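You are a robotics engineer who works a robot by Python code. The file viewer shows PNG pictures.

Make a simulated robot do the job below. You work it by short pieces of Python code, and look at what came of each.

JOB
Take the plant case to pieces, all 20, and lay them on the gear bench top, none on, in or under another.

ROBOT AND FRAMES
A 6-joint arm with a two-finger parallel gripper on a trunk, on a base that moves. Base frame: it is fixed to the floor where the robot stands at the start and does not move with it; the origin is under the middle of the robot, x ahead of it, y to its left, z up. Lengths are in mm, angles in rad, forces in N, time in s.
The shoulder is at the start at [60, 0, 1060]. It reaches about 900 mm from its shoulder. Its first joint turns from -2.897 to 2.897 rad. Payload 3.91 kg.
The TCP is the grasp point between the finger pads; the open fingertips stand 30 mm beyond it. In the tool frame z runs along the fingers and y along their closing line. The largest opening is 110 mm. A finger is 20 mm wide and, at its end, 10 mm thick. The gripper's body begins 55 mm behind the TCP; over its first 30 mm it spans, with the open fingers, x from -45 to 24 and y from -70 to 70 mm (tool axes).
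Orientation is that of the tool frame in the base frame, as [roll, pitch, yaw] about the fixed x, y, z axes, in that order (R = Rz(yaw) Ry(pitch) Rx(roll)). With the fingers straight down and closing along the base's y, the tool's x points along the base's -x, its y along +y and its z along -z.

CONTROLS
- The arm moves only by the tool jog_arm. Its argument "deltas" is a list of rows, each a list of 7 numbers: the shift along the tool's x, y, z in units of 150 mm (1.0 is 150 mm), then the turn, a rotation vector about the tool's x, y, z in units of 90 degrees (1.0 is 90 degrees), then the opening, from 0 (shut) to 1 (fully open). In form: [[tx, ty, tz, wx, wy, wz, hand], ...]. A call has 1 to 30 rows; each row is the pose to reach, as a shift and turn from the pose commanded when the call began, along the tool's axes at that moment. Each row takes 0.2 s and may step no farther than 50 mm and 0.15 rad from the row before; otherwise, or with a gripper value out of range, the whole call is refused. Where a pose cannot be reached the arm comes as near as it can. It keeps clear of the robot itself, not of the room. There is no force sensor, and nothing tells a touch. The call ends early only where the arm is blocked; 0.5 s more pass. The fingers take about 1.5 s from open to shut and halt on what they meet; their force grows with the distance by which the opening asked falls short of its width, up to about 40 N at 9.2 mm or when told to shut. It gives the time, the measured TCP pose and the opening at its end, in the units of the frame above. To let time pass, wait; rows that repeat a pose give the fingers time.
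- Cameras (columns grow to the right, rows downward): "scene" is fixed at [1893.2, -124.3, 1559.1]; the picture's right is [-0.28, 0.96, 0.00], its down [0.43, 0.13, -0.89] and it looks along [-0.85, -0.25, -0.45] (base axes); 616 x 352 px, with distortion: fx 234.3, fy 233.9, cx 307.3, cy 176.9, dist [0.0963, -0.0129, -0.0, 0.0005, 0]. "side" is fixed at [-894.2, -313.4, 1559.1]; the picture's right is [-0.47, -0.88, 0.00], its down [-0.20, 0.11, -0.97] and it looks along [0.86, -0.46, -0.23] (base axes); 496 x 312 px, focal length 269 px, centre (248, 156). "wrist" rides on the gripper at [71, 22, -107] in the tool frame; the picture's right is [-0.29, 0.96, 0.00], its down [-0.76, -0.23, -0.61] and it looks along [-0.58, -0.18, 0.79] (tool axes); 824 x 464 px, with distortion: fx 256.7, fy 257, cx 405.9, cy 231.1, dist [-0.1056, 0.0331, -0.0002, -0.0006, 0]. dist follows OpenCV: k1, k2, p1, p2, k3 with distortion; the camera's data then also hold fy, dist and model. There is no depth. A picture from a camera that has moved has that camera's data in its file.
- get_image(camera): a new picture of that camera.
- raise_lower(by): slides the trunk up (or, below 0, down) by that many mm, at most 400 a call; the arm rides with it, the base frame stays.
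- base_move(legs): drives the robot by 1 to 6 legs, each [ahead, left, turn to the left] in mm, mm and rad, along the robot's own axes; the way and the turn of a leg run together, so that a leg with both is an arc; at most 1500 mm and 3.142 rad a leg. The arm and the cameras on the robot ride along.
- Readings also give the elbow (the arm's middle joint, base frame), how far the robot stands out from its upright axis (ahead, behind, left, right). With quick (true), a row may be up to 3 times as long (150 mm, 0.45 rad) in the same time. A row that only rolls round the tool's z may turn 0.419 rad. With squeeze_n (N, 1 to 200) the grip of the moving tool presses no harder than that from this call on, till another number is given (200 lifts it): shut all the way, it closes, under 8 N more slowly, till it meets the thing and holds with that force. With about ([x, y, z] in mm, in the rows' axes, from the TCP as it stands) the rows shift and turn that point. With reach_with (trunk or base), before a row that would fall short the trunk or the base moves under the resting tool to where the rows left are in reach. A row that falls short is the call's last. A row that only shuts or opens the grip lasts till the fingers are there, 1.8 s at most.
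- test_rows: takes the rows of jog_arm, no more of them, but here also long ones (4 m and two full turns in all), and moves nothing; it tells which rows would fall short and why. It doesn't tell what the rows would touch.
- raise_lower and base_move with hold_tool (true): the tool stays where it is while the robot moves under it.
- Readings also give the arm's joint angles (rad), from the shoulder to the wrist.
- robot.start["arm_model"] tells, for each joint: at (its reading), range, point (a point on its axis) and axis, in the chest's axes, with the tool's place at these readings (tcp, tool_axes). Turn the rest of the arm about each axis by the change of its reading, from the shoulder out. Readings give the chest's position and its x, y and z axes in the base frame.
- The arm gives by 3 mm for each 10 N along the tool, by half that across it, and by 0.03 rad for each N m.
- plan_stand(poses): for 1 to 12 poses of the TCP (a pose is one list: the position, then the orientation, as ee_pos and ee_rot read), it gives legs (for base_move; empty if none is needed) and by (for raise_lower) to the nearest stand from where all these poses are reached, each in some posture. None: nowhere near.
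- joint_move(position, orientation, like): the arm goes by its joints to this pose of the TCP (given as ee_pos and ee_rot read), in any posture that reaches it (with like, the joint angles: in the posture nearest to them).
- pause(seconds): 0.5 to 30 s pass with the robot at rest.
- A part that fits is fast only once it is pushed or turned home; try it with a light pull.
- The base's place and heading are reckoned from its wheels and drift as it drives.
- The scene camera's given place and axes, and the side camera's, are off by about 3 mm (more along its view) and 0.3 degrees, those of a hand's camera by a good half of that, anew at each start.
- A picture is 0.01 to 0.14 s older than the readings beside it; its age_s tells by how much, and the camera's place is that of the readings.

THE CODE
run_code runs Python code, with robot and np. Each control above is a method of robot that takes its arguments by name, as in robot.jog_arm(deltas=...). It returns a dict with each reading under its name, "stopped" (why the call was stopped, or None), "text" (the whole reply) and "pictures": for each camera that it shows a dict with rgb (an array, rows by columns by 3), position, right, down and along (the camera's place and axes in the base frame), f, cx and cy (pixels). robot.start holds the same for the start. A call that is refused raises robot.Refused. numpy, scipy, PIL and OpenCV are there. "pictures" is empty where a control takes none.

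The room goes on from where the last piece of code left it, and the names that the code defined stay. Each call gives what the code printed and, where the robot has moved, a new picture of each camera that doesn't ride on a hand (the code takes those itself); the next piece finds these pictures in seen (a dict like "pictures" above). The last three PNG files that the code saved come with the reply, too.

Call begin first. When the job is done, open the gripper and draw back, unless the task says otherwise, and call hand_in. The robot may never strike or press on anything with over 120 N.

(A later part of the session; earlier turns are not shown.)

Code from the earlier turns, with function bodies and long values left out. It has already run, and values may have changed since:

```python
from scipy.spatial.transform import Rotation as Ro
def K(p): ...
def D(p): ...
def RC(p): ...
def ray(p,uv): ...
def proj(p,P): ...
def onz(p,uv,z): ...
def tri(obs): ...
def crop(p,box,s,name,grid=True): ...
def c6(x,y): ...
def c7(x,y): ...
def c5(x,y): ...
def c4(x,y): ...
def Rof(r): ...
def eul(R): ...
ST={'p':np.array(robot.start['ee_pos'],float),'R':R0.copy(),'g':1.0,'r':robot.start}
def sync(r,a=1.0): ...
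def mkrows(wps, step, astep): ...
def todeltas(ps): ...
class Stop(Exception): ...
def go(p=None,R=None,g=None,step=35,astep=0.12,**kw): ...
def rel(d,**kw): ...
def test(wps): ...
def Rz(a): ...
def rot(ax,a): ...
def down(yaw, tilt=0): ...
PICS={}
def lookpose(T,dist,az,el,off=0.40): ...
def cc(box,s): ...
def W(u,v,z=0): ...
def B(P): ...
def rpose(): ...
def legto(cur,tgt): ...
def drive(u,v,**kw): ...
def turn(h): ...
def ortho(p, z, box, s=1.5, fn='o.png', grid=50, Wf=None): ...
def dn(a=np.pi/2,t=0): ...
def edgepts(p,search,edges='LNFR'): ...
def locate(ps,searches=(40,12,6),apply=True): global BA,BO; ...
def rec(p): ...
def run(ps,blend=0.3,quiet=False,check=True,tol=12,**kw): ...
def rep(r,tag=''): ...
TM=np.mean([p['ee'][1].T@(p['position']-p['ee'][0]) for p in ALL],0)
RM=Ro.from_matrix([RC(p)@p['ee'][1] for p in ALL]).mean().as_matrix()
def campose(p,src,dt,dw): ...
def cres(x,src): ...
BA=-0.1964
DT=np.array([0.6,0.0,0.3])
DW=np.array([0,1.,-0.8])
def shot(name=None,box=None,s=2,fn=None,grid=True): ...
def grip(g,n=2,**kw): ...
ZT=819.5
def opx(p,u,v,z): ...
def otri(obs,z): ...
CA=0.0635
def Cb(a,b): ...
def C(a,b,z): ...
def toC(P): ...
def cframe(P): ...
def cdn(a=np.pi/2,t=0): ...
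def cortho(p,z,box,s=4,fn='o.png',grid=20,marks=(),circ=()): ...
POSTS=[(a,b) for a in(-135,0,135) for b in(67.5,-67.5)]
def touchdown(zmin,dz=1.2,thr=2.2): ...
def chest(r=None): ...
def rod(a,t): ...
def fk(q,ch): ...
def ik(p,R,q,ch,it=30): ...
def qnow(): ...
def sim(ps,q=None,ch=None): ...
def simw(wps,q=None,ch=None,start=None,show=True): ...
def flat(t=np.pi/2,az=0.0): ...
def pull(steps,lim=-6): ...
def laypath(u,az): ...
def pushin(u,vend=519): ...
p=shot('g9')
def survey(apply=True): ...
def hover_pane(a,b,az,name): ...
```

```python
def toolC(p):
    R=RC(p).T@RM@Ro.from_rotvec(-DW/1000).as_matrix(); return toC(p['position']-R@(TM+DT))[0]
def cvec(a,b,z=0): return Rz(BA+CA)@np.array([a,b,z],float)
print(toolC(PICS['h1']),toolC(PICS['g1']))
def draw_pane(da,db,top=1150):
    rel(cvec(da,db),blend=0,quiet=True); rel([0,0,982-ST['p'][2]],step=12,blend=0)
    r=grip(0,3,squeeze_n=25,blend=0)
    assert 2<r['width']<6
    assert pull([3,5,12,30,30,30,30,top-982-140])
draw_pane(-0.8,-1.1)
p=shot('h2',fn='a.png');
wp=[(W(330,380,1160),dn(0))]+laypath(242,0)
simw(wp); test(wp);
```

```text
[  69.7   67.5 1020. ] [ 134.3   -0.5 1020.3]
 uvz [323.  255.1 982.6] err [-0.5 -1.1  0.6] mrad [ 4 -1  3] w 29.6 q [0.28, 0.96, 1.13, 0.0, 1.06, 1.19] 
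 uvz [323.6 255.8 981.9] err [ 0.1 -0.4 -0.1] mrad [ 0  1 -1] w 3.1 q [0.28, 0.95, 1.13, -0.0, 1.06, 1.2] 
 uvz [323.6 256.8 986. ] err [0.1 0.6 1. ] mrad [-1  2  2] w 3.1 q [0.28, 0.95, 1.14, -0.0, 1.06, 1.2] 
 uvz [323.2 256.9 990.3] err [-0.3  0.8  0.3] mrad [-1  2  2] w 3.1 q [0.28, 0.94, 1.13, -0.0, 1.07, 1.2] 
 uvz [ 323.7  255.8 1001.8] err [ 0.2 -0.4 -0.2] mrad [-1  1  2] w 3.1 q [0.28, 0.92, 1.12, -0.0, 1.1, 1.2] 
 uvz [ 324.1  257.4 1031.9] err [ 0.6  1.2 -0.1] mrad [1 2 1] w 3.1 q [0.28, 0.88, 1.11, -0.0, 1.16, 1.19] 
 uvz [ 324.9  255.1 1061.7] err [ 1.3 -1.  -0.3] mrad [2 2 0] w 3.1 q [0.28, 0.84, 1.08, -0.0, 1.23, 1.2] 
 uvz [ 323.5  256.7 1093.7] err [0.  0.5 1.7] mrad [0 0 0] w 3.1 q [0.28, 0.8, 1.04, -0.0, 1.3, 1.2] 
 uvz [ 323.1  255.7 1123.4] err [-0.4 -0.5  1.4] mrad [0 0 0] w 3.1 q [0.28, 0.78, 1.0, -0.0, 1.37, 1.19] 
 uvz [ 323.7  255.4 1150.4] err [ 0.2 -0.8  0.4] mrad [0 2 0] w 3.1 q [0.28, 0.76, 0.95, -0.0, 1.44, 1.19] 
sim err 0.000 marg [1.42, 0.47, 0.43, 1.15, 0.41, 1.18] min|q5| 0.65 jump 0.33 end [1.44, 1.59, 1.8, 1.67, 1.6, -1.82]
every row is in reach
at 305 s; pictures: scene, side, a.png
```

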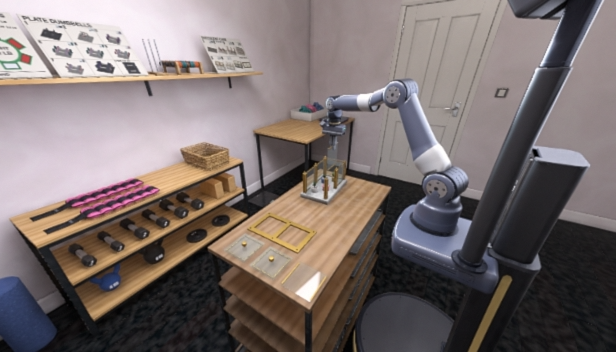

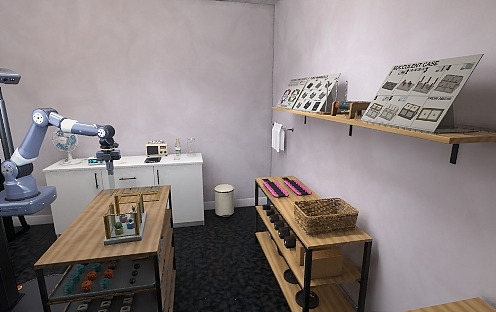

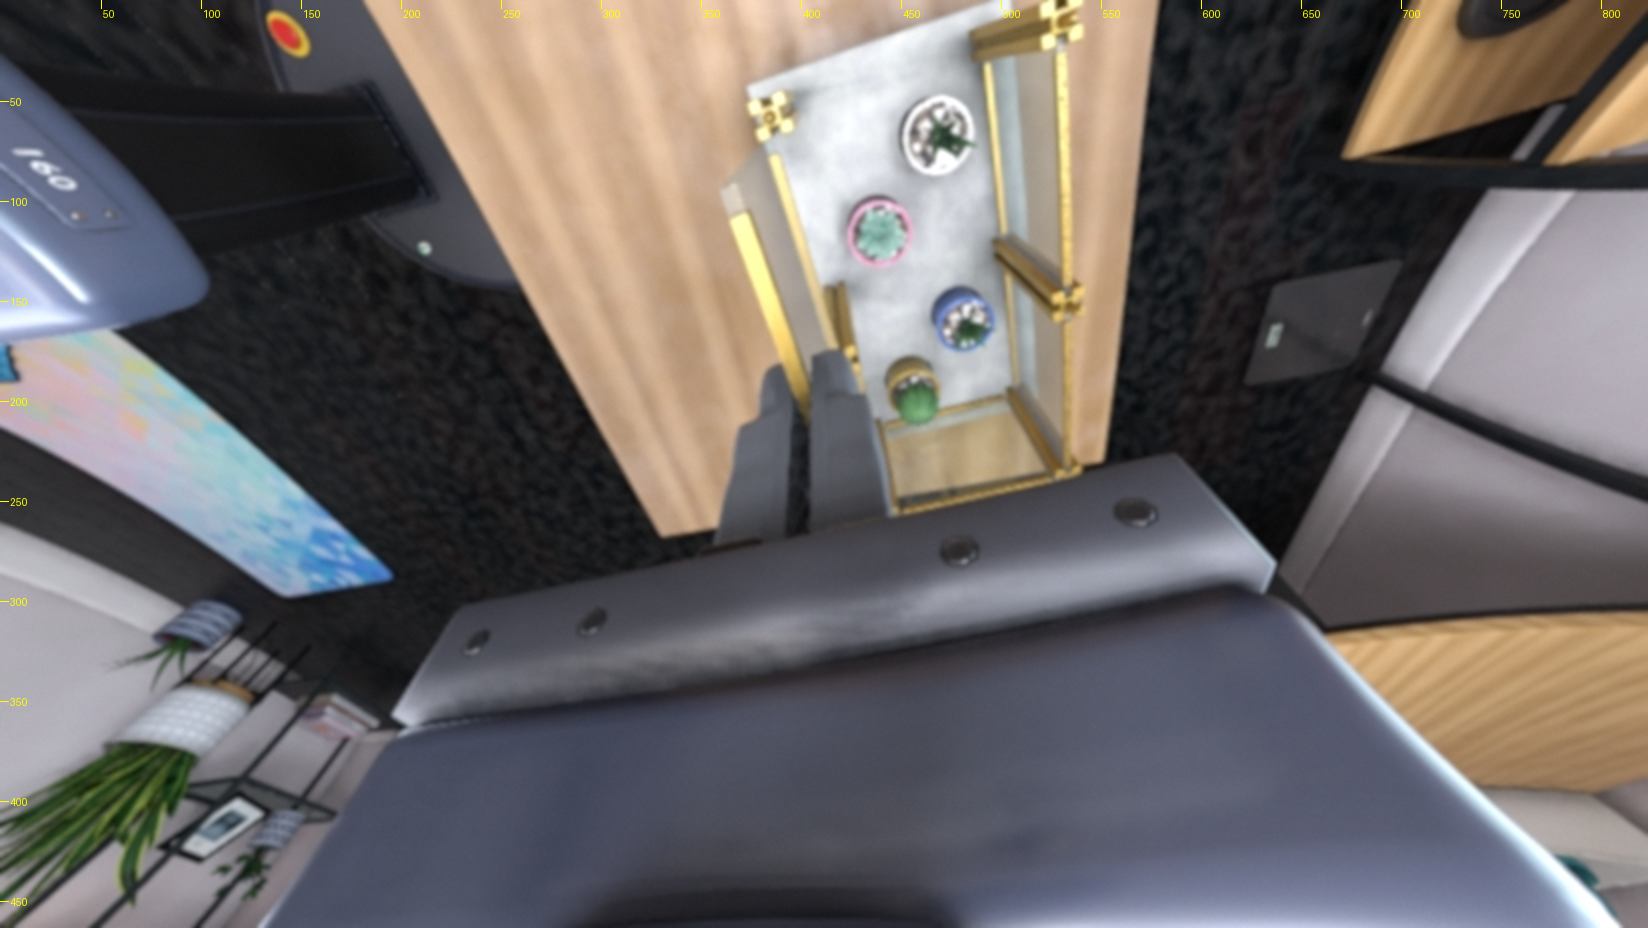

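```python
go(*wp[0]); p1=shot(); go(*wp[1]); p2=shot(); locate([p1,p2],(8,),apply=False)
for p,R in wp[2:]: go(p,R,step=25,astep=0.08)
go(W(242,556,835),step=8); go(W(242,556,828),step=4); go(W(242,556,825),step=3)
p=shot('h3',fn='a.png')
```

```text
uvz [ 330.4  380.5 1161.1] err [0.4 0.5 1.1] mrad [-6  1  2] w 3.1 q [0.35, 0.42, 1.43, 0.0, 1.28, 1.19] 
 uvz [ 242.   521.2 1121.1] err [0.  1.2 1.1] mrad [1 3 2] w 3.1 q [0.73, 0.3, 1.74, -0.0, 1.1, 0.82] 
locate: shift [-0.3  1.9  0. ] dang 0.0022 {'L': (44, 0.1, 0.4), 'N': (29, 0.0, 0.4), 'R': (6, -7.2, 1.1)} robot uv [498.4 842.2] hd -0.027
 uvz [ 241.7  560.1 1030.4] err [-0.3  0.1  0.4] mrad [-2 -4 -2] w 3.1 q [1.24, 0.46, 2.2, 1.39, 0.77, -0.88] 
 uvz [242.2 555.7 921.2] err [ 0.2 -0.3  1.2] mrad [ 4 -4  1] w 3.1 q [1.44, 1.38, 1.98, 1.68, 1.59, -1.78] 
 uvz [241.5 557.4 850.3] err [-0.5  1.4  0.3] mrad [-3  5  0] w 3.1 q [1.44, 1.6, 1.8, 1.67, 1.6, -1.83] 
 uvz [241.4 554.5 833.9] err [-0.6 -1.5 -1.1] mrad [-2  3 -2] w 3.1 q [1.44, 1.64, 1.76, 1.67, 1.6, -1.83] 
 uvz [241.8 554.8 827.4] err [-0.2 -1.2 -0.6] mrad [-1  2  1] w 3.1 q [1.44, 1.65, 1.74, 1.67, 1.6, -1.83] 
 uvz [243.7 555.1 824.1] err [ 1.7 -0.9 -0.9] mrad [-1  1  0] w 3.1 q [1.44, 1.66, 1.74, 1.67, 1.6, -1.83]
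at 317 s; pictures: scene, side, a.png
```

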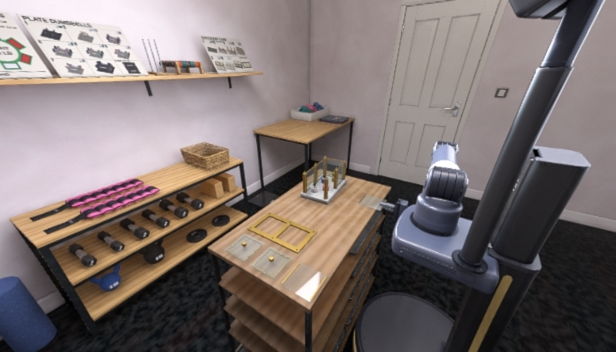

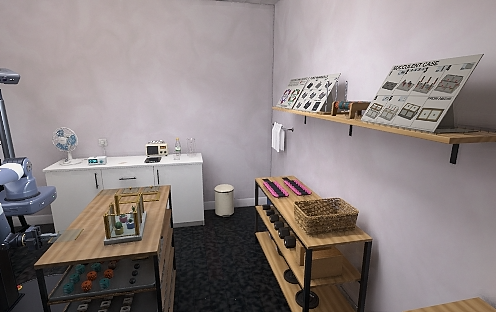

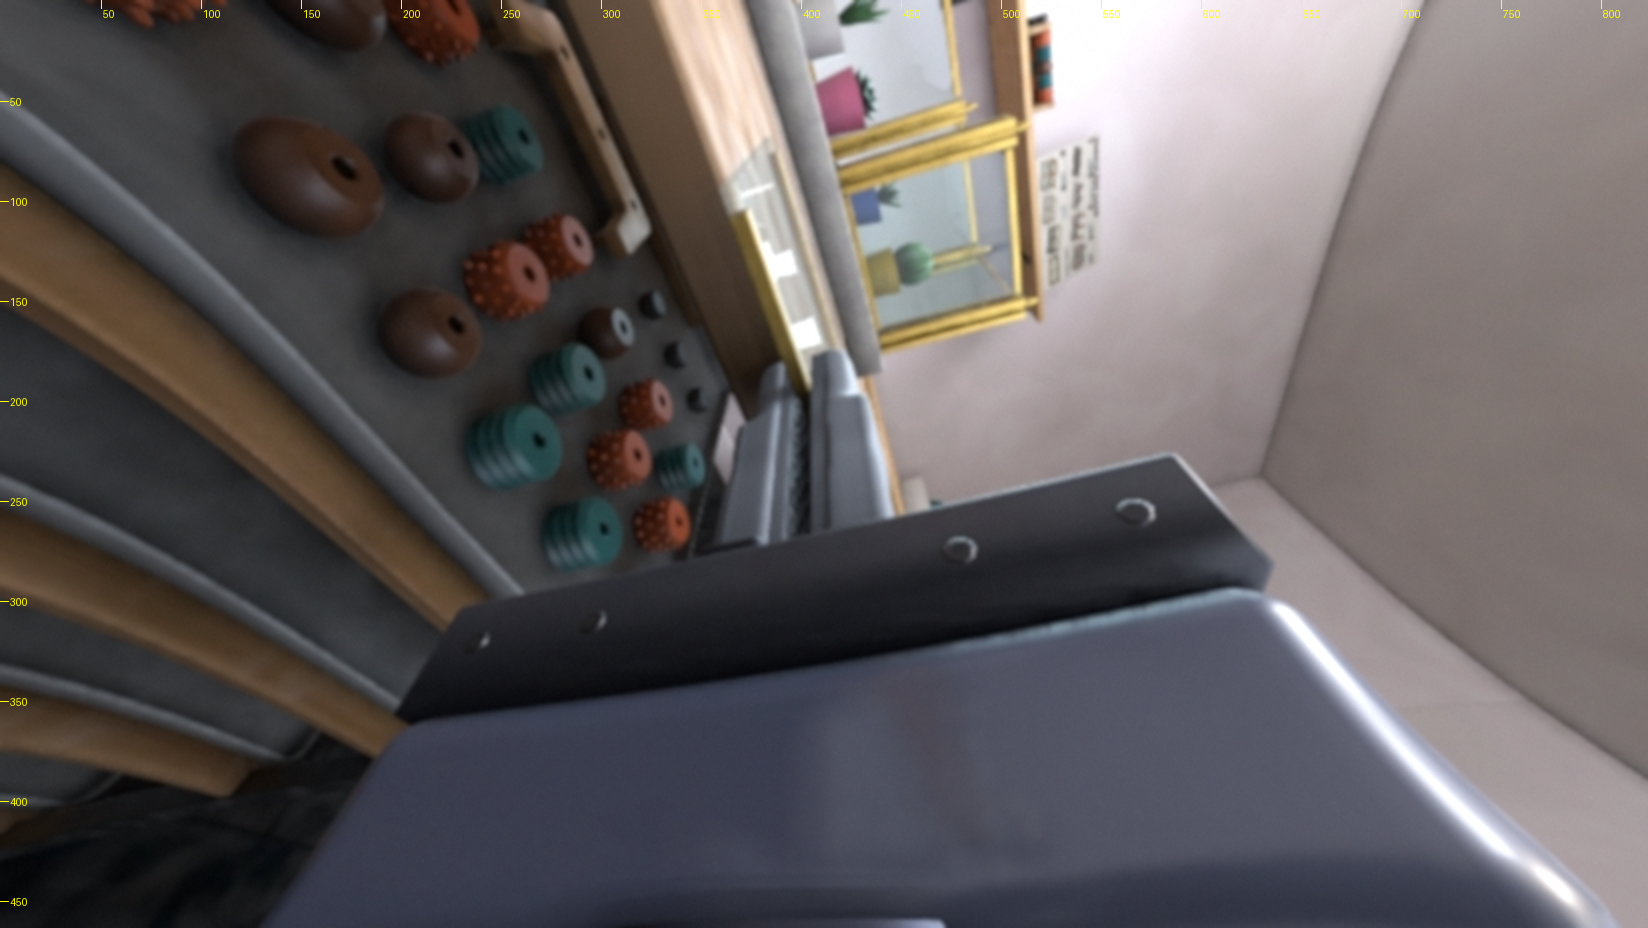

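```python
def release_pane(u,az,name):
    go(W(u,556,823.2),blend=0,quiet=True); go(W(u,556,821.7),blend=0); grip(0.12,2,quiet=True); grip(0.3,2,quiet=True)
    go(W(u,590,821.7),step=15); go(W(u,590,920),quiet=True); go(W(u,565,1000),flat(0.8,az),astep=0.09,quiet=True); go(W(u,545,980),dn(az),g=0.55,astep=0.09)
    p=shot(name); ortho(p,ZT+4,(u-130,u+130,340,600),3,'a.png',grid=20)
release_pane(242,0,'h4')
simw([(W(242,570,900),dn(np.pi/2)),(W(242,570,851),dn(np.pi/2)),(W(242,519,851),dn(np.pi/2))]);
```

```text
uvz [241.6 554.8 821.7] err [-0.4 -1.2 -0. ] mrad [-2  0  3] w 3.1 q [1.44, 1.67, 1.73, 1.67, 1.6, -1.83] 
 uvz [242.5 589.9 821.7] err [ 0.5 -0.1 -0. ] mrad [-2 -2  1] w 33.2 q [1.57, 1.67, 1.73, 1.54, 1.57, -1.83] 
 uvz [241.3 545.3 979.3] err [-0.7  0.3 -0.7] mrad [1 6 0] w 60.1 q [0.78, 0.56, 1.93, -0.01, 0.65, 0.78] 
sim err 0.000 marg [2.03, 1.11, 0.67, 2.86, 1.37, 2.15] min|q5| 0.27 jump 0.12 end [0.72, 0.95, 1.84, 0.0, 0.36, -0.75]
at 327 s; pictures: scene, side, a.png
```

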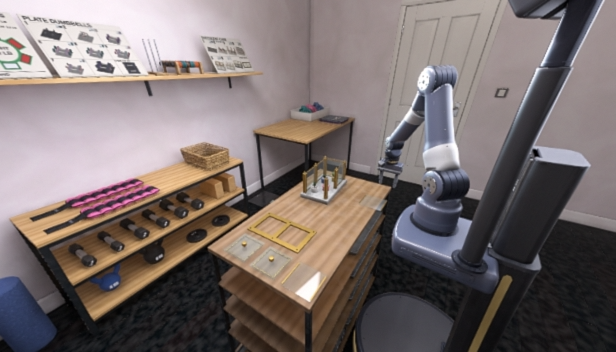

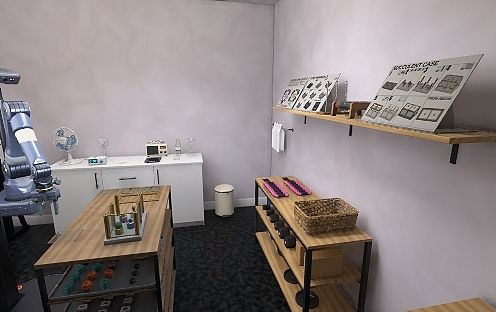

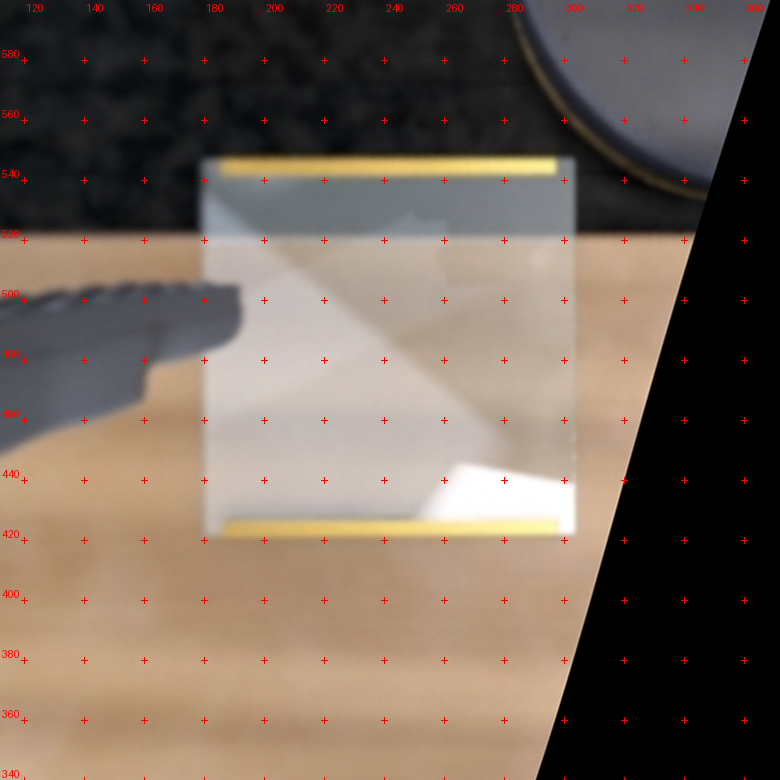

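```python
pushin(242)
p=shot('h5'); ortho(p,ZT+4,(110,370,320,560),3,'b.png',grid=20)
go(W(242,450,1080)); hover_pane(-67.5,67.5,0,'i1'); print(toolC(PICS['i1']))
```

```text
uvz [242.  569.8 899.3] err [-0.  -0.2 -0.7] mrad [ 0 -4 -1] w 60.1 q [0.83, 0.77, 1.98, 0.01, 0.39, -0.87] 
 uvz [241.7 568.7 865.7] err [-0.3 -1.3  0.7] mrad [ 0 -6 -1] w 60.1 q [0.83, 0.88, 1.96, 0.01, 0.3, -0.86] 
 uvz [241.8 569.7 854.7] err [-0.2 -0.3 -0.3] mrad [ 0 -4  0] w 60.1 q [0.83, 0.91, 1.96, 0.01, 0.28, -0.87] 
 uvz [242.3 564.9 850.9] err [ 0.3  0.9 -0.1] mrad [ 0 -3  0] w 60.1 q [0.82, 0.92, 1.94, 0.01, 0.28, -0.85] 
 uvz [242.5 540.  851.4] err [ 0.5 -0.   0.4] mrad [ 1 -2  0] w 60.1 q [0.77, 0.94, 1.88, 0.01, 0.32, -0.8] 
 uvz [241.1 518.2 850.3] err [-0.9 -0.8 -0.7] mrad [ 1 -2 -2] w 60.1 q [0.72, 0.95, 1.84, 0.01, 0.36, -0.76] 
 uvz [243.1 525.1 959.7] err [ 1.1  0.1 -0.3] mrad [-2  1  0] w 109.9 q [0.74, 0.64, 1.89, 0.0, 0.62, -0.77] 
 uvz [ 242.9  450.  1081.2] err [ 0.9 -0.   1.2] mrad [1 0 0] w 109.9 q [0.61, 0.49, 1.61, 0.0, 1.05, -0.64] 
 uvz [ 189.7  248.7 1058.5] err [ 0.8  0.3 -1.5] mrad [4 3 6] w 29.6 q [0.48, 1.02, 0.75, -0.0, 1.37, 0.99] 
 uvz [ 190.3  247.1 1020.1] err [ 1.4 -1.4  0.1] mrad [3 0 5] w 29.6 q [0.48, 1.06, 0.79, -0.0, 1.29, 0.99] 
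[ -65.2   65.8 1020. ]
at 345 s; pictures: scene, side, b.png, a.png
```

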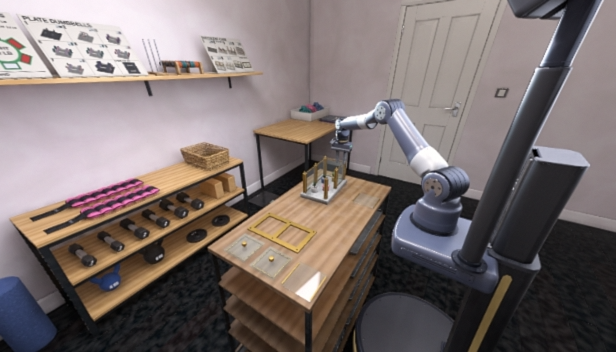

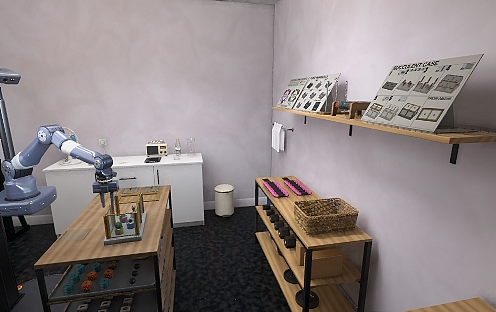

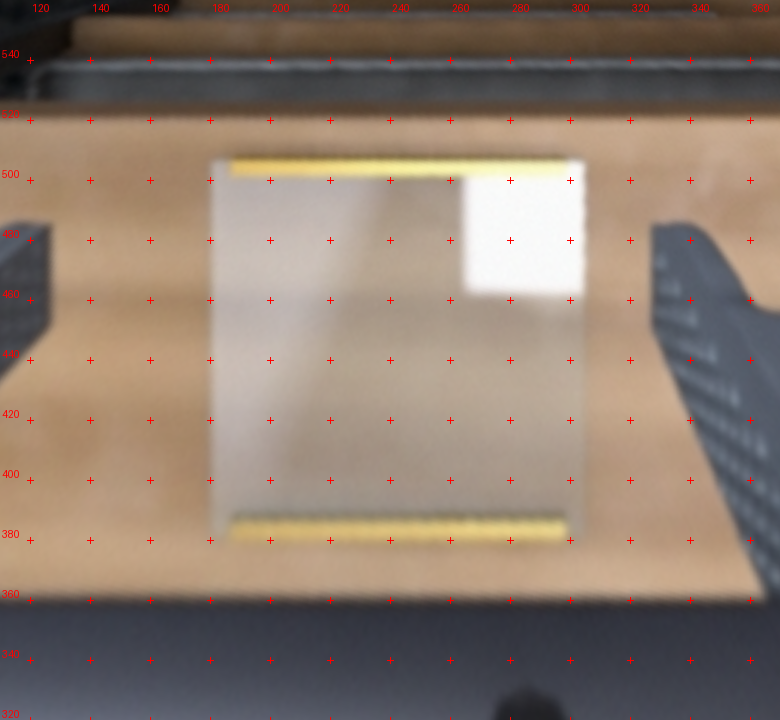

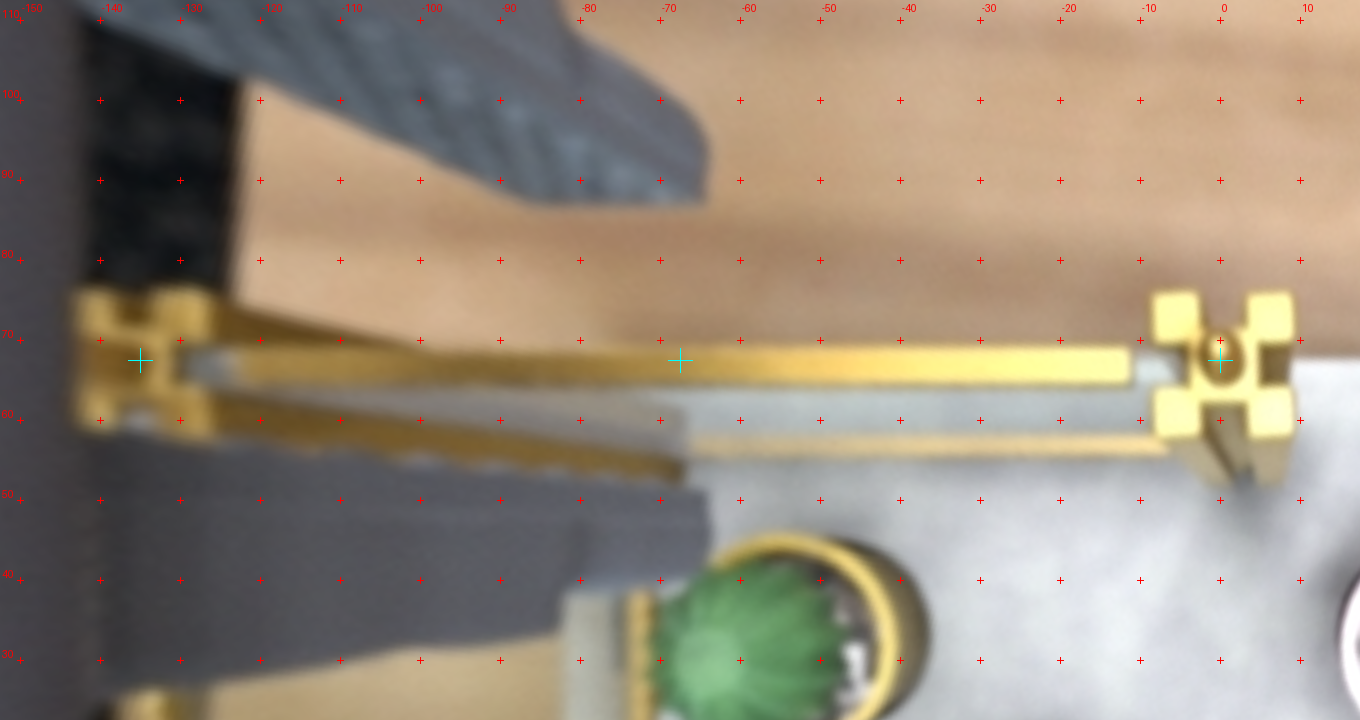

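```python
draw_pane(-1.5,0.4)
p=shot('i2',fn='b.png');
def lay_pane(u,az,via,name):
    wp=[(via,dn(az))]+laypath(u,az)
    s=simw(wp); assert s['marg'].min()>0.1 and s['q5']>0.3 and s['err']<1e-3
    go(*wp[0]); p1=shot(); go(*wp[1]); p2=shot(); locate([p1,p2],(8,),apply=False)
    for p,R in wp[2:]: go(p,R,step=25,astep=0.08)
    go(W(u,556,835),step=8); go(W(u,556,828),step=4); go(W(u,556,825),step=3)
    p=shot(name,box=(250,0,570,280),s=3,fn='a.png')
lay_pane(80,0,W(170,380,1160),'i3')
```

```text
uvz [187.4 248.5 981.7] err [-0.4  0.1 -0.3] mrad [ 2  2 -6] w 29.6 q [0.49, 1.11, 0.81, -0.0, 1.22, 1.0] 
 uvz [186.8 248.7 981.8] err [-1.   0.3 -0.2] mrad [-3  4 -3] w 3.2 q [0.49, 1.11, 0.82, -0.0, 1.21, 1.0] 
 uvz [188.  248.5 984.9] err [ 0.2  0.1 -0.1] mrad [-3  4 -3] w 3.2 q [0.49, 1.11, 0.82, -0.0, 1.22, 1.0] 
 uvz [187.6 248.5 989.4] err [-0.2  0.1 -0.6] mrad [-3  4 -5] w 3.2 q [0.49, 1.1, 0.82, -0.0, 1.23, 1.0] 
 uvz [ 187.9  249.3 1001.1] err [ 0.1  0.9 -0.9] mrad [-3  4 -5] w 3.2 q [0.49, 1.08, 0.81, -0.0, 1.25, 0.99] 
 uvz [ 188.9  249.1 1031.5] err [ 1.1  0.7 -0.5] mrad [-5  4 -5] w 3.2 q [0.49, 1.04, 0.79, -0.0, 1.31, 0.99] 
 uvz [ 189.6  247.5 1062.9] err [ 1.8 -0.9  0.9] mrad [-2  4 -5] w 3.2 q [0.49, 1.02, 0.75, -0.0, 1.38, 1.0] 
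 uvz [ 189.4  247.7 1091.6] err [ 1.6 -0.7 -0.4] mrad [-3  4 -5] w 3.2 q [0.49, 0.99, 0.71, -0.0, 1.44, 1.0] 
 uvz [ 189.   248.9 1122.5] err [1.2 0.5 0.5] mrad [-2  4 -5] w 3.2 q [0.49, 0.97, 0.66, -0.0, 1.52, 1.0] 
 uvz [ 188.7  249.3 1150.1] err [0.9 0.9 0.1] mrad [-2  4 -5] w 3.2 q [0.49, 0.96, 0.59, -0.0, 1.59, 1.0] 
sim err 0.000 marg [1.38, 0.52, 0.71, 1.23, 0.45, 1.67] min|q5| 0.87 jump 0.21 end [1.48, 1.54, 1.36, 1.63, 1.56, -1.33]
 uvz [ 170.3  381.1 1158.7] err [ 0.3  1.1 -1.3] mrad [-4  3  3] w 3.2 q [0.64, 0.64, 1.12, 0.0, 1.38, 0.9] 
 uvz [  79.5  521.4 1119.4] err [-0.5  1.4 -0.6] mrad [-4  3 -7] w 3.2 q [0.97, 0.6, 1.3, 0.0, 1.24, 0.58] 
locate: shift [-0.6  1.8  0. ] dang 0.0021 {'L': (42, 0.0, 0.4), 'N': (76, -0.2, 0.6), 'R': (5, 0.1, 0.2)} robot uv [498.8 842.3] hd -0.027
 uvz [  81.3  559.  1029.7] err [ 1.3 -1.  -0.3] mrad [-2  4 -5] w 3.2 q [1.35, 0.7, 1.7, 1.1, 0.91, -0.59] 
 uvz [ 81.3 558.  918.7] err [ 1.3  2.  -1.3] mrad [-1  1  1] w 3.2 q [1.48, 1.36, 1.51, 1.63, 1.55, -1.3] 
 uvz [ 81.1 555.8 849. ] err [ 1.1 -0.2 -1. ] mrad [ 0 -1  1] w 3.2 q [1.48, 1.54, 1.36, 1.63, 1.56, -1.34] 
 uvz [ 81.2 555.2 835.5] err [ 1.2 -0.8  0.5] mrad [ 5  1 -4] w 3.2 q [1.48, 1.58, 1.33, 1.63, 1.55, -1.34] 
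 uvz [ 79.7 556.3 829.1] err [-0.3  0.3  1.1] mrad [2 0 2] w 3.2 q [1.48, 1.6, 1.31, 1.63, 1.55, -1.34] 
 uvz [ 80.9 556.6 826.7] err [0.9 0.6 1.7] mrad [1 0 1] w 3.2 q [1.48, 1.61, 1.3, 1.63, 1.55, -1.34]
at 368 s; pictures: scene, side, b.png, a.png
```

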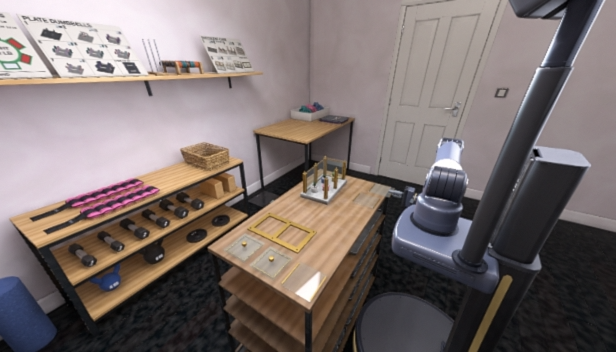

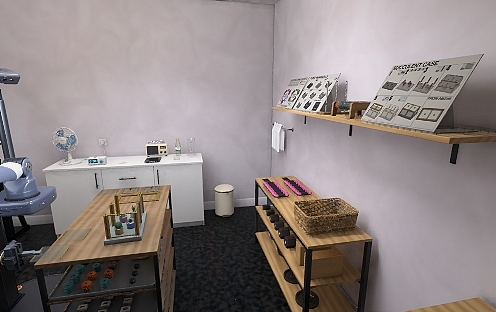

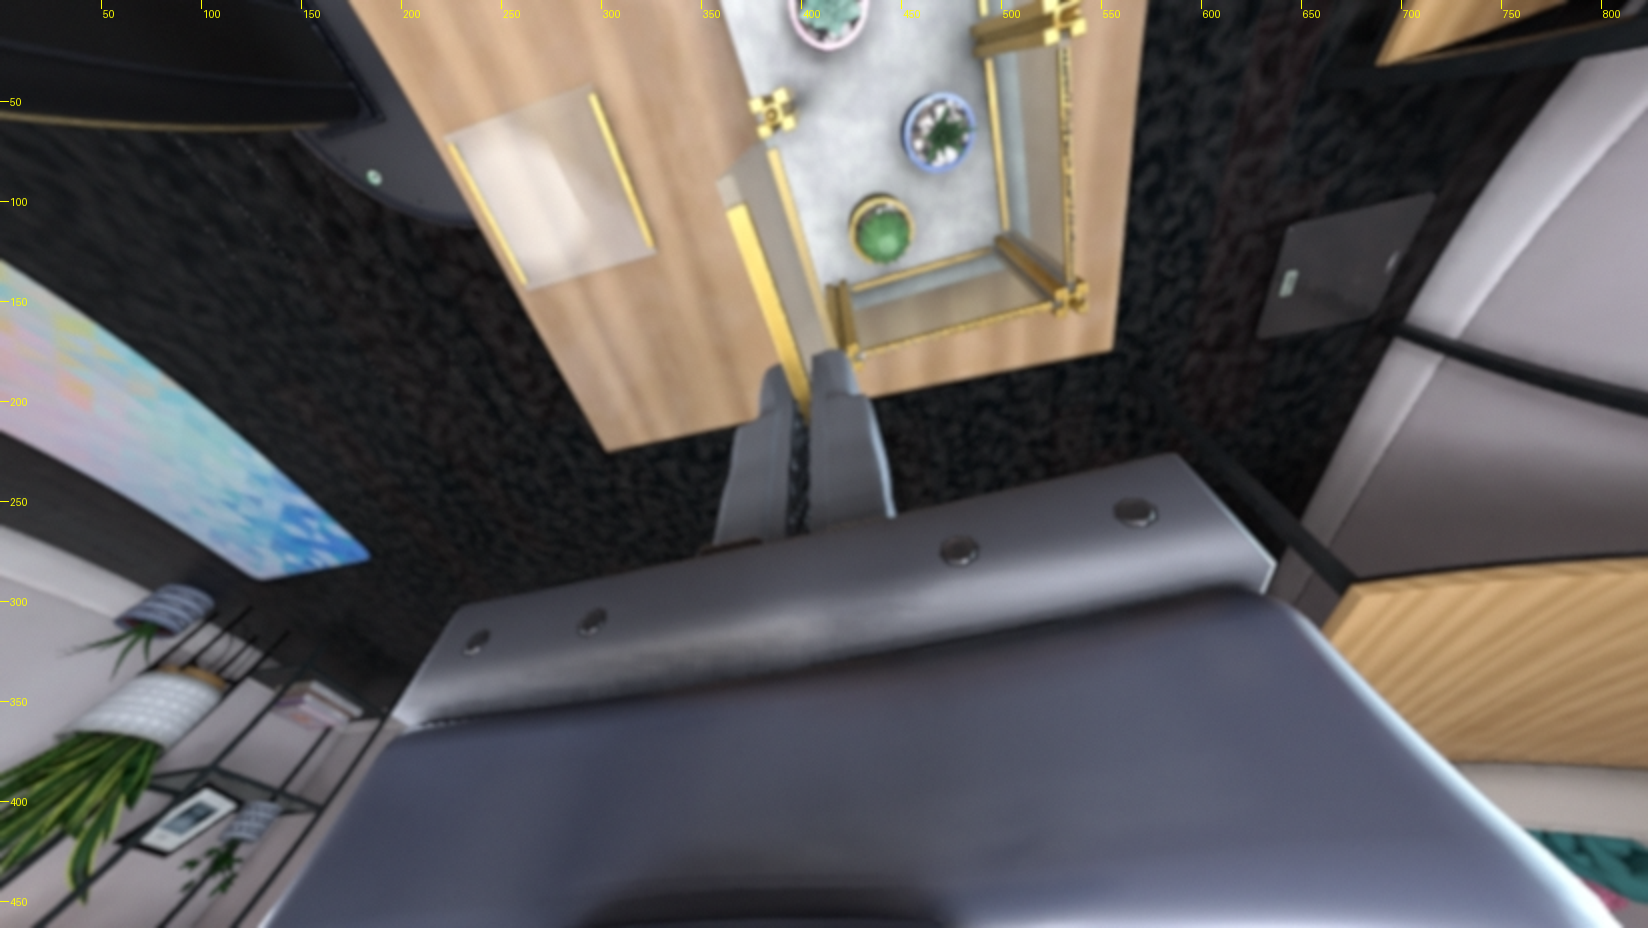

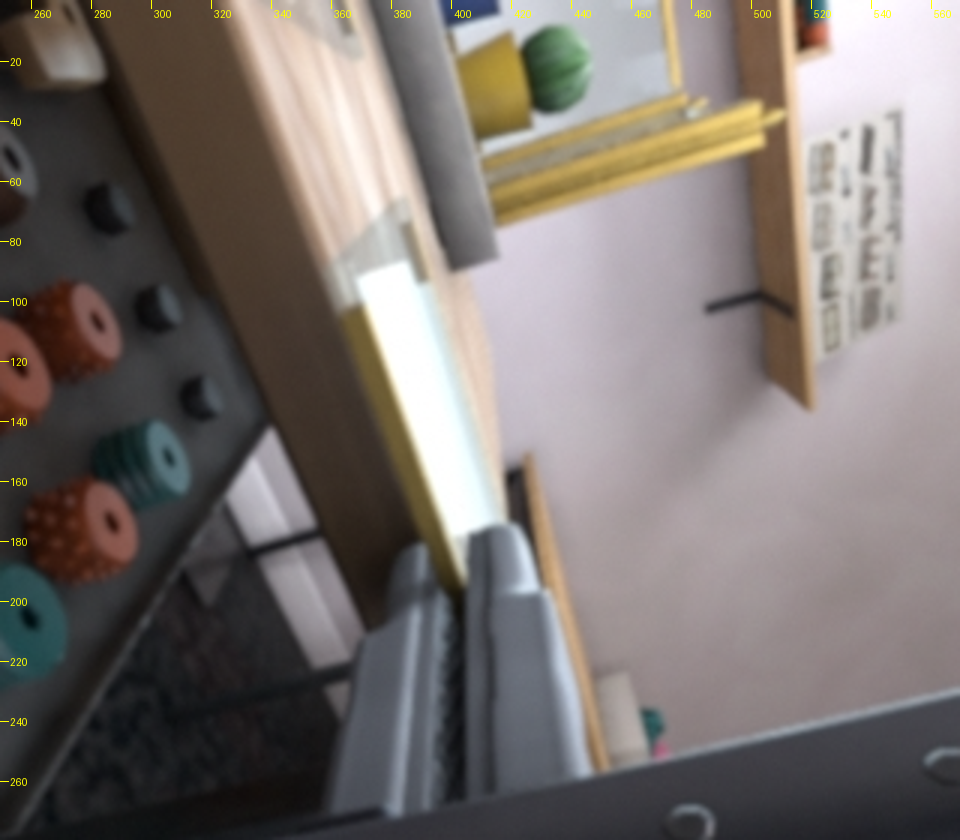

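```python
release_pane(80,0,'i4')
```

```text
uvz [ 80.8 555.3 822.6] err [ 0.8 -0.7  0.9] mrad [ 1  0 -1] w 3.2 q [1.48, 1.62, 1.29, 1.63, 1.56, -1.34] 
 uvz [ 80.9 590.5 822. ] err [0.9 0.5 0.3] mrad [ 0 -1 -1] w 33.4 q [1.56, 1.62, 1.29, 1.55, 1.57, -1.34] 
 uvz [ 81.3 544.  981.5] err [ 1.3 -1.   1.5] mrad [-1  4  1] w 60.5 q [1.01, 0.79, 1.47, -0.0, 0.88, 0.53]
at 377 s; pictures: scene, side, a.png
```

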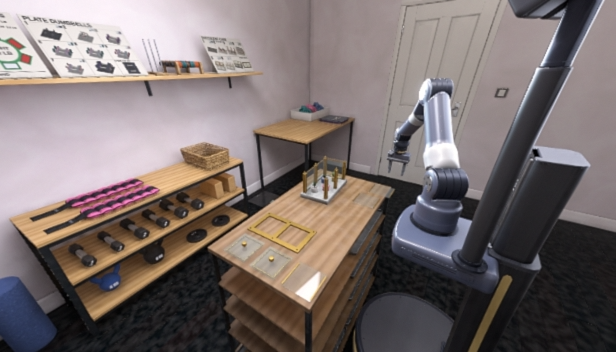

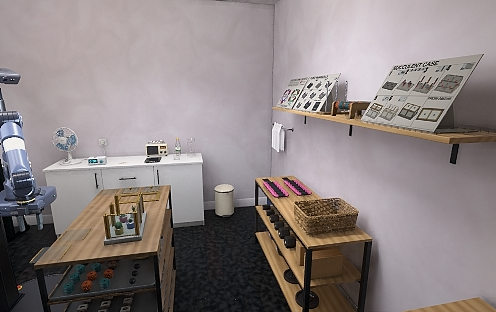

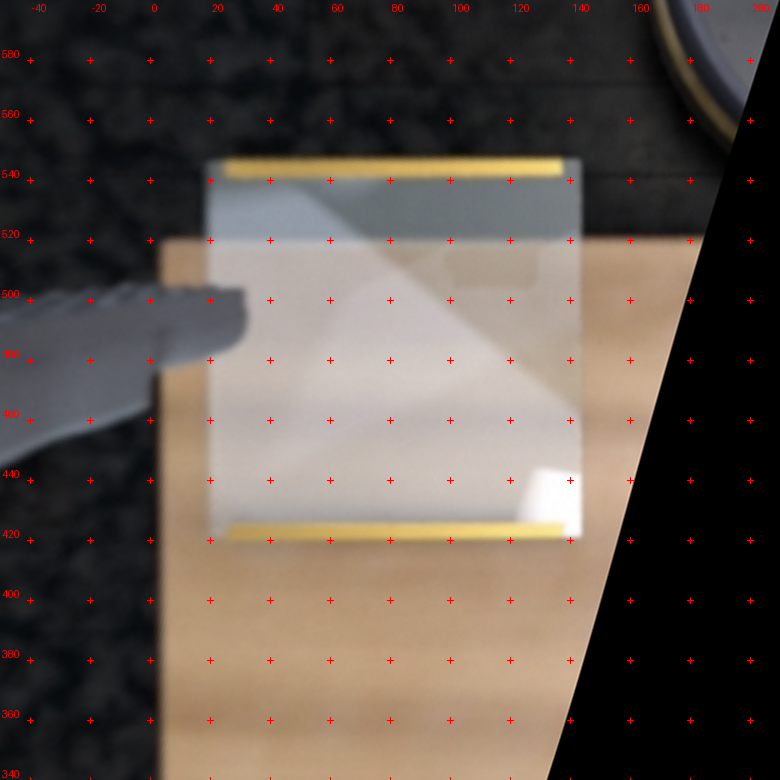

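```python
pushin(80)
p=shot('i5'); ortho(p,ZT+4,(-30,330,320,560),3,'b.png',grid=20)
go(W(300,470,1150)); go(W(497,440,1200),dn(np.pi/2+0.25,0.1))
r=robot.raise_lower(by=4); sync(r)
drive(332,839); survey()
simw([(C(67.5,-67.5,1060),cdn(np.pi)),(C(67.5,-67.5,982),cdn(np.pi)),(C(67.5,-67.5,1132),cdn(np.pi))]);
```

```text
uvz [ 81.  569.8 899.3] err [ 1.  -0.2 -0.7] mrad [ 2 -7  0] w 60.5 q [1.06, 0.94, 1.52, 0.0, 0.69, -1.09] 
 uvz [ 81.6 570.1 865.2] err [1.6 0.1 0.2] mrad [ 1 -5 -1] w 60.5 q [1.06, 1.02, 1.5, 0.0, 0.63, -1.09] 
 uvz [ 79.8 569.5 854.9] err [-0.2 -0.5 -0.1] mrad [ 1 -3 -1] w 60.5 q [1.06, 1.04, 1.49, 0.0, 0.61, -1.09] 
 uvz [ 80.3 565.3 850.5] err [ 0.3  1.3 -0.5] mrad [ 1 -2  0] w 60.5 q [1.05, 1.06, 1.47, 0.0, 0.61, -1.08] 
 uvz [ 80.3 537.8 851.8] err [ 0.3 -2.2  0.8] mrad [ 0 -2  0] w 60.5 q [1.0, 1.08, 1.43, 0.0, 0.64, -1.03] 
 uvz [ 78.9 519.5 851.5] err [-1.1  0.5  0.5] mrad [ 0 -2  0] w 60.5 q [0.97, 1.09, 1.39, 0.0, 0.67, -1.0] 
 uvz [ 78.4 524.8 961.7] err [-1.6 -0.2  1.7] mrad [0 1 0] w 110.1 q [0.98, 0.85, 1.43, 0.0, 0.87, -1.0] 
 uvz [ 301.3  471.5 1148.9] err [ 1.3  1.5 -1.1] mrad [0 1 0] w 110.1 q [0.52, 0.27, 1.67, 0.0, 1.2, -0.55] 
 uvz [ 497.9  441.1 1199.9] err [ 0.9  1.1 -0.1] mrad [ 0  6 -4] w 110.1 q [-0.05, 0.2, 1.59, -0.03, 1.44, -0.21] 
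base [898.5, 305.1, -1.789] uv [328.7 841.7] None
 uvz [ 330.3  440.1 1200.1] err [1.6 0.1 0.1] mrad [-2  3 -4] w 110.1 q [-0.05, 0.19, 1.61, -0.02, 1.43, -0.22] 
locate: shift [-1.3 -1.2  0. ] dang 0.0012 {'L': (88, 0.0, 0.2), 'N': (28, -0.2, 0.4), 'F': (6, 2.1, 0.5)} robot uv [330.4 843. ] hd -0.025
sim err 0.000 marg [2.81, 0.79, 0.2, 2.83, 0.28, 1.37] min|q5| 1.34 jump 0.19 end [-0.03, 1.18, 0.24, 0.0, 1.73, -1.63]
at 396 s; pictures: scene, side, b.png
```

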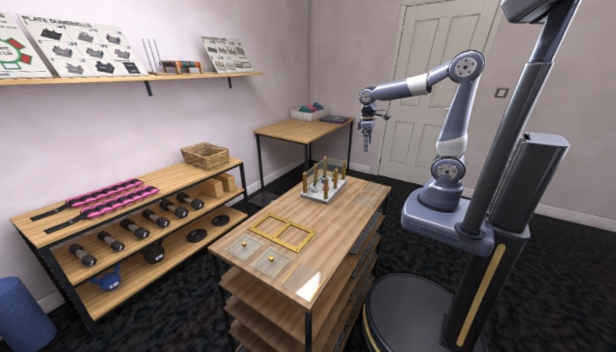

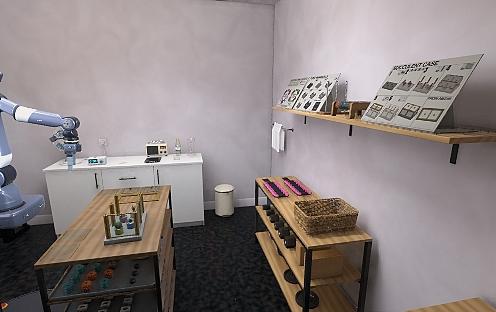

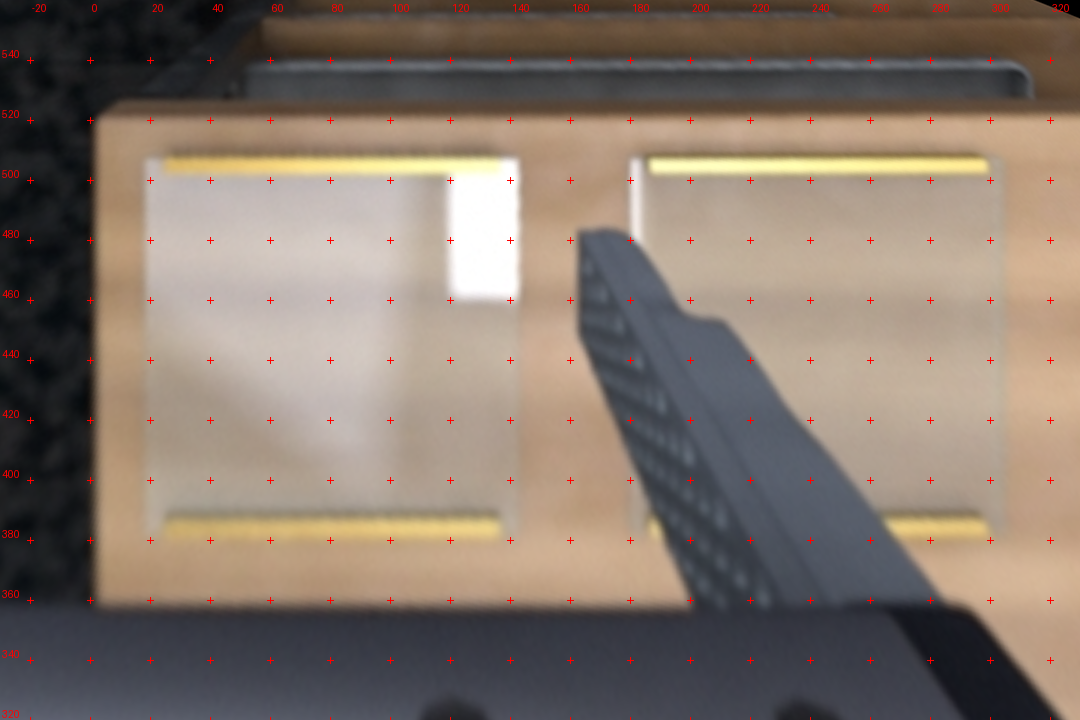

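```python
go(W(330,300,1120),dn(np.pi)); hover_pane(67.5,-67.5,np.pi,'j1'); print(toolC(PICS['j1']))
```

```text
uvz [ 331.2  300.7 1119.7] err [ 1.2  0.7 -0.3] mrad [ 1 -3 -1] w 110.1 q [-0.03, 0.59, 1.33, 0.0, 1.22, -1.57] 
 uvz [ 334.   122.1 1059.8] err [ 1.8 -0.2 -0.2] mrad [ 5 -1  2] w 73.8 q [-0.04, 1.19, 0.44, 0.0, 1.52, -1.63] 
 uvz [ 333.5  122.5 1019.6] err [ 1.3  0.2 -0.4] mrad [1 1 2] w 31.7 q [-0.04, 1.22, 0.49, 0.0, 1.43, -1.63] 
[  68.2  -68.3 1018.9]
at 403 s; pictures: scene, side, a.png
```

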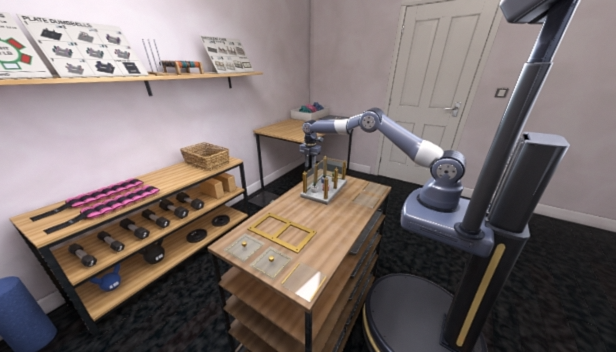

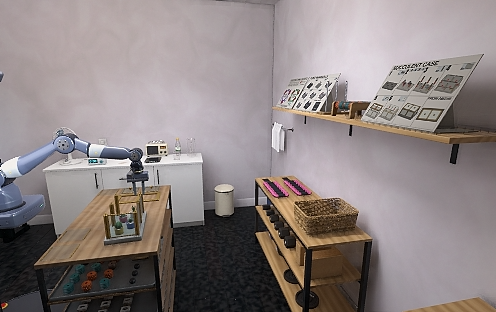

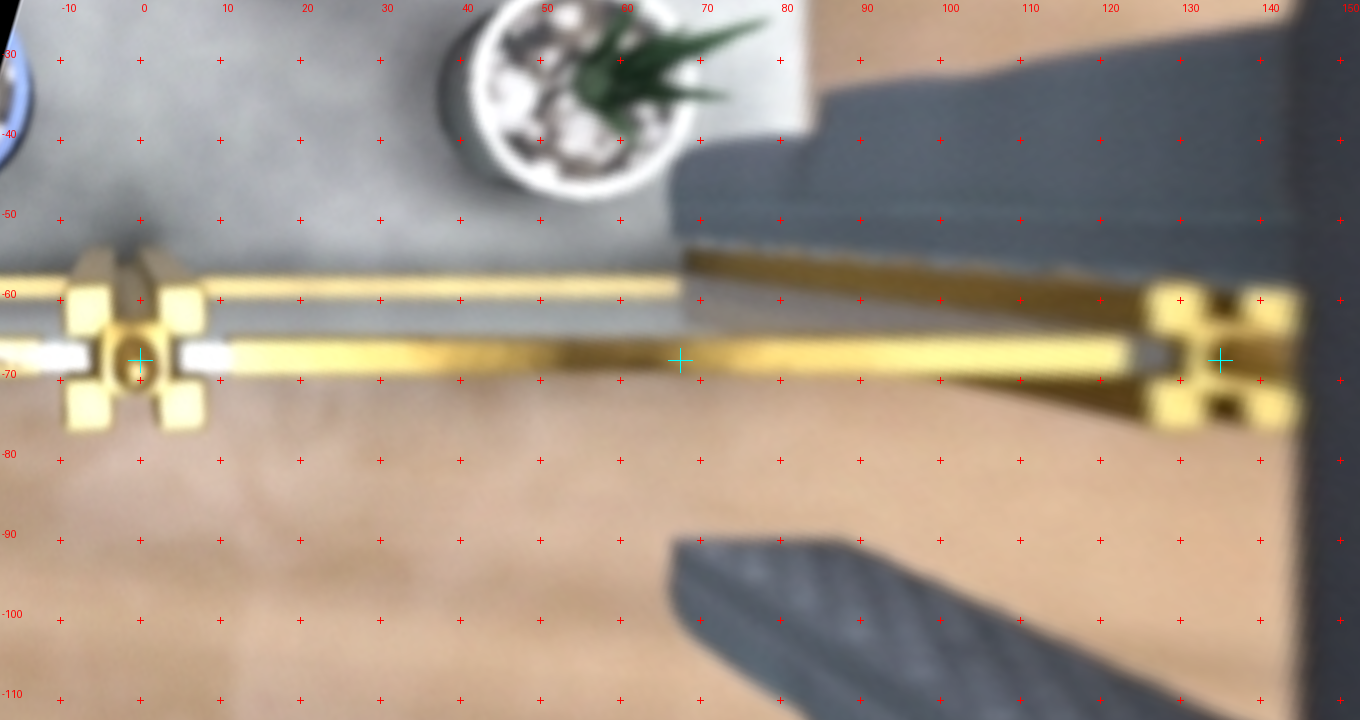

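```python
draw_pane(-1.0,1.3,top=1132)
p=shot('j2',fn='b.png');
rel(cvec(0,15,5),step=8,blend=0); rel(cvec(0,40,25),step=15)
lay_pane(728,np.pi,W(500,330,1170),'j3')
```

```text
uvz [331.6 124.3 982.5] err [0.1 0.7 0.5] mrad [3 1 2] w 29.5 q [-0.03, 1.26, 0.53, -0.0, 1.36, -1.63] 
 uvz [331.3 124.3 981.3] err [-0.2  0.6 -0.7] mrad [ 1 -1  0] w 3.2 q [-0.03, 1.26, 0.53, 0.0, 1.35, -1.63] 
 uvz [332.4 124.4 984.5] err [ 0.9  0.7 -0.5] mrad [-1 -1  0] w 3.2 q [-0.03, 1.25, 0.54, 0.0, 1.35, -1.63] 
 uvz [331.7 125.2 990.1] err [0.2 1.5 0.1] mrad [ 1 -1  0] w 3.2 q [-0.03, 1.25, 0.53, 0.0, 1.37, -1.63] 
 uvz [ 331.4  124.4 1001.9] err [-0.1  0.8 -0.1] mrad [1 1 0] w 3.2 q [-0.03, 1.23, 0.52, 0.0, 1.39, -1.63] 
 uvz [ 330.7  124.6 1031.5] err [-0.8  0.9 -0.5] mrad [-6  0  0] w 3.2 q [-0.03, 1.19, 0.51, 0.0, 1.44, -1.63] 
 uvz [ 331.9  125.  1061.6] err [ 0.4  1.4 -0.4] mrad [-3  0 -1] w 3.2 q [-0.03, 1.17, 0.46, 0.0, 1.51, -1.63] 
 uvz [ 330.2  124.2 1092.3] err [-1.3  0.5  0.3] mrad [-3 -1 -1] w 3.2 q [-0.03, 1.15, 0.4, 0.0, 1.58, -1.63] 
 uvz [ 332.1  125.8 1120.2] err [ 0.6  2.1 -1.8] mrad [-1 -1 -1] w 3.2 q [-0.03, 1.15, 0.32, 0.0, 1.67, -1.63] 
 uvz [ 330.4  125.3 1131.9] err [-1.1  1.7 -0.1] mrad [-1 -1 -1] w 3.2 q [-0.03, 1.15, 0.29, 0.0, 1.7, -1.63] 
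 uvz [ 331.3  141.2 1137.4] err [0.7 2.6 0.4] mrad [3 1 0] w 3.2 q [-0.03, 1.07, 0.43, 0.0, 1.64, -1.63] 
 uvz [ 326.7  179.4 1162.4] err [-1.4  0.9  0.4] mrad [1 1 0] w 3.2 q [-0.03, 0.9, 0.67, 0.0, 1.57, -1.64] 
sim err 0.000 marg [1.32, 0.51, 0.75, 1.24, 0.45, 1.42] min|q5| 0.85 jump 0.21 end [-1.54, 1.55, 1.39, -1.63, 1.56, 1.37]
 uvz [ 499.5  330.9 1170.8] err [-0.5  0.9  0.8] mrad [ 5 -2  2] w 3.2 q [-0.39, 0.54, 1.24, 0.0, 1.36, -1.21] 
 uvz [ 730.2  520.1 1118.3] err [ 2.2  0.1 -1.7] mrad [-6 -2  0] w 3.2 q [-1.02, 0.58, 1.35, -0.0, 1.21, -0.58] 
locate: shift [0.6 0.1 0. ] dang -0.0008 {'L': (27, 1.0, 1.4), 'F': (6, -0.0, 0.1), 'R': (56, -0.1, 1.5)} robot uv [329.5 842.8] hd -0.025
 uvz [ 728.4  562.1 1028.9] err [ 0.4  2.1 -1.1] mrad [-3  0 -1] w 3.2 q [-1.41, 0.7, 1.74, -1.12, 0.91, 0.63] 
 uvz [727.2 556.3 920.1] err [-0.8  0.3  0.1] mrad [-4  1  3] w 3.2 q [-1.54, 1.36, 1.55, -1.63, 1.56, 1.34] 
 uvz [728.2 555.2 848.9] err [ 0.2 -0.8 -1.1] mrad [-3  2  2] w 3.2 q [-1.54, 1.55, 1.4, -1.63, 1.56, 1.38] 
 uvz [726.1 557.  834.8] err [-1.9  1.  -0.2] mrad [-2  1  2] w 3.2 q [-1.54, 1.59, 1.36, -1.63, 1.56, 1.39] 
 uvz [727.9 557.1 827.2] err [-0.1  1.1 -0.8] mrad [-1  1  1] w 3.2 q [-1.54, 1.61, 1.34, -1.63, 1.56, 1.38] 
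 uvz [727.1 555.8 826.2] err [-0.9 -0.2  1.2] mrad [-1  1  1] w 3.2 q [-1.54, 1.62, 1.34, -1.63, 1.56, 1.38]
at 430 s; pictures: scene, side, b.png, a.png
```

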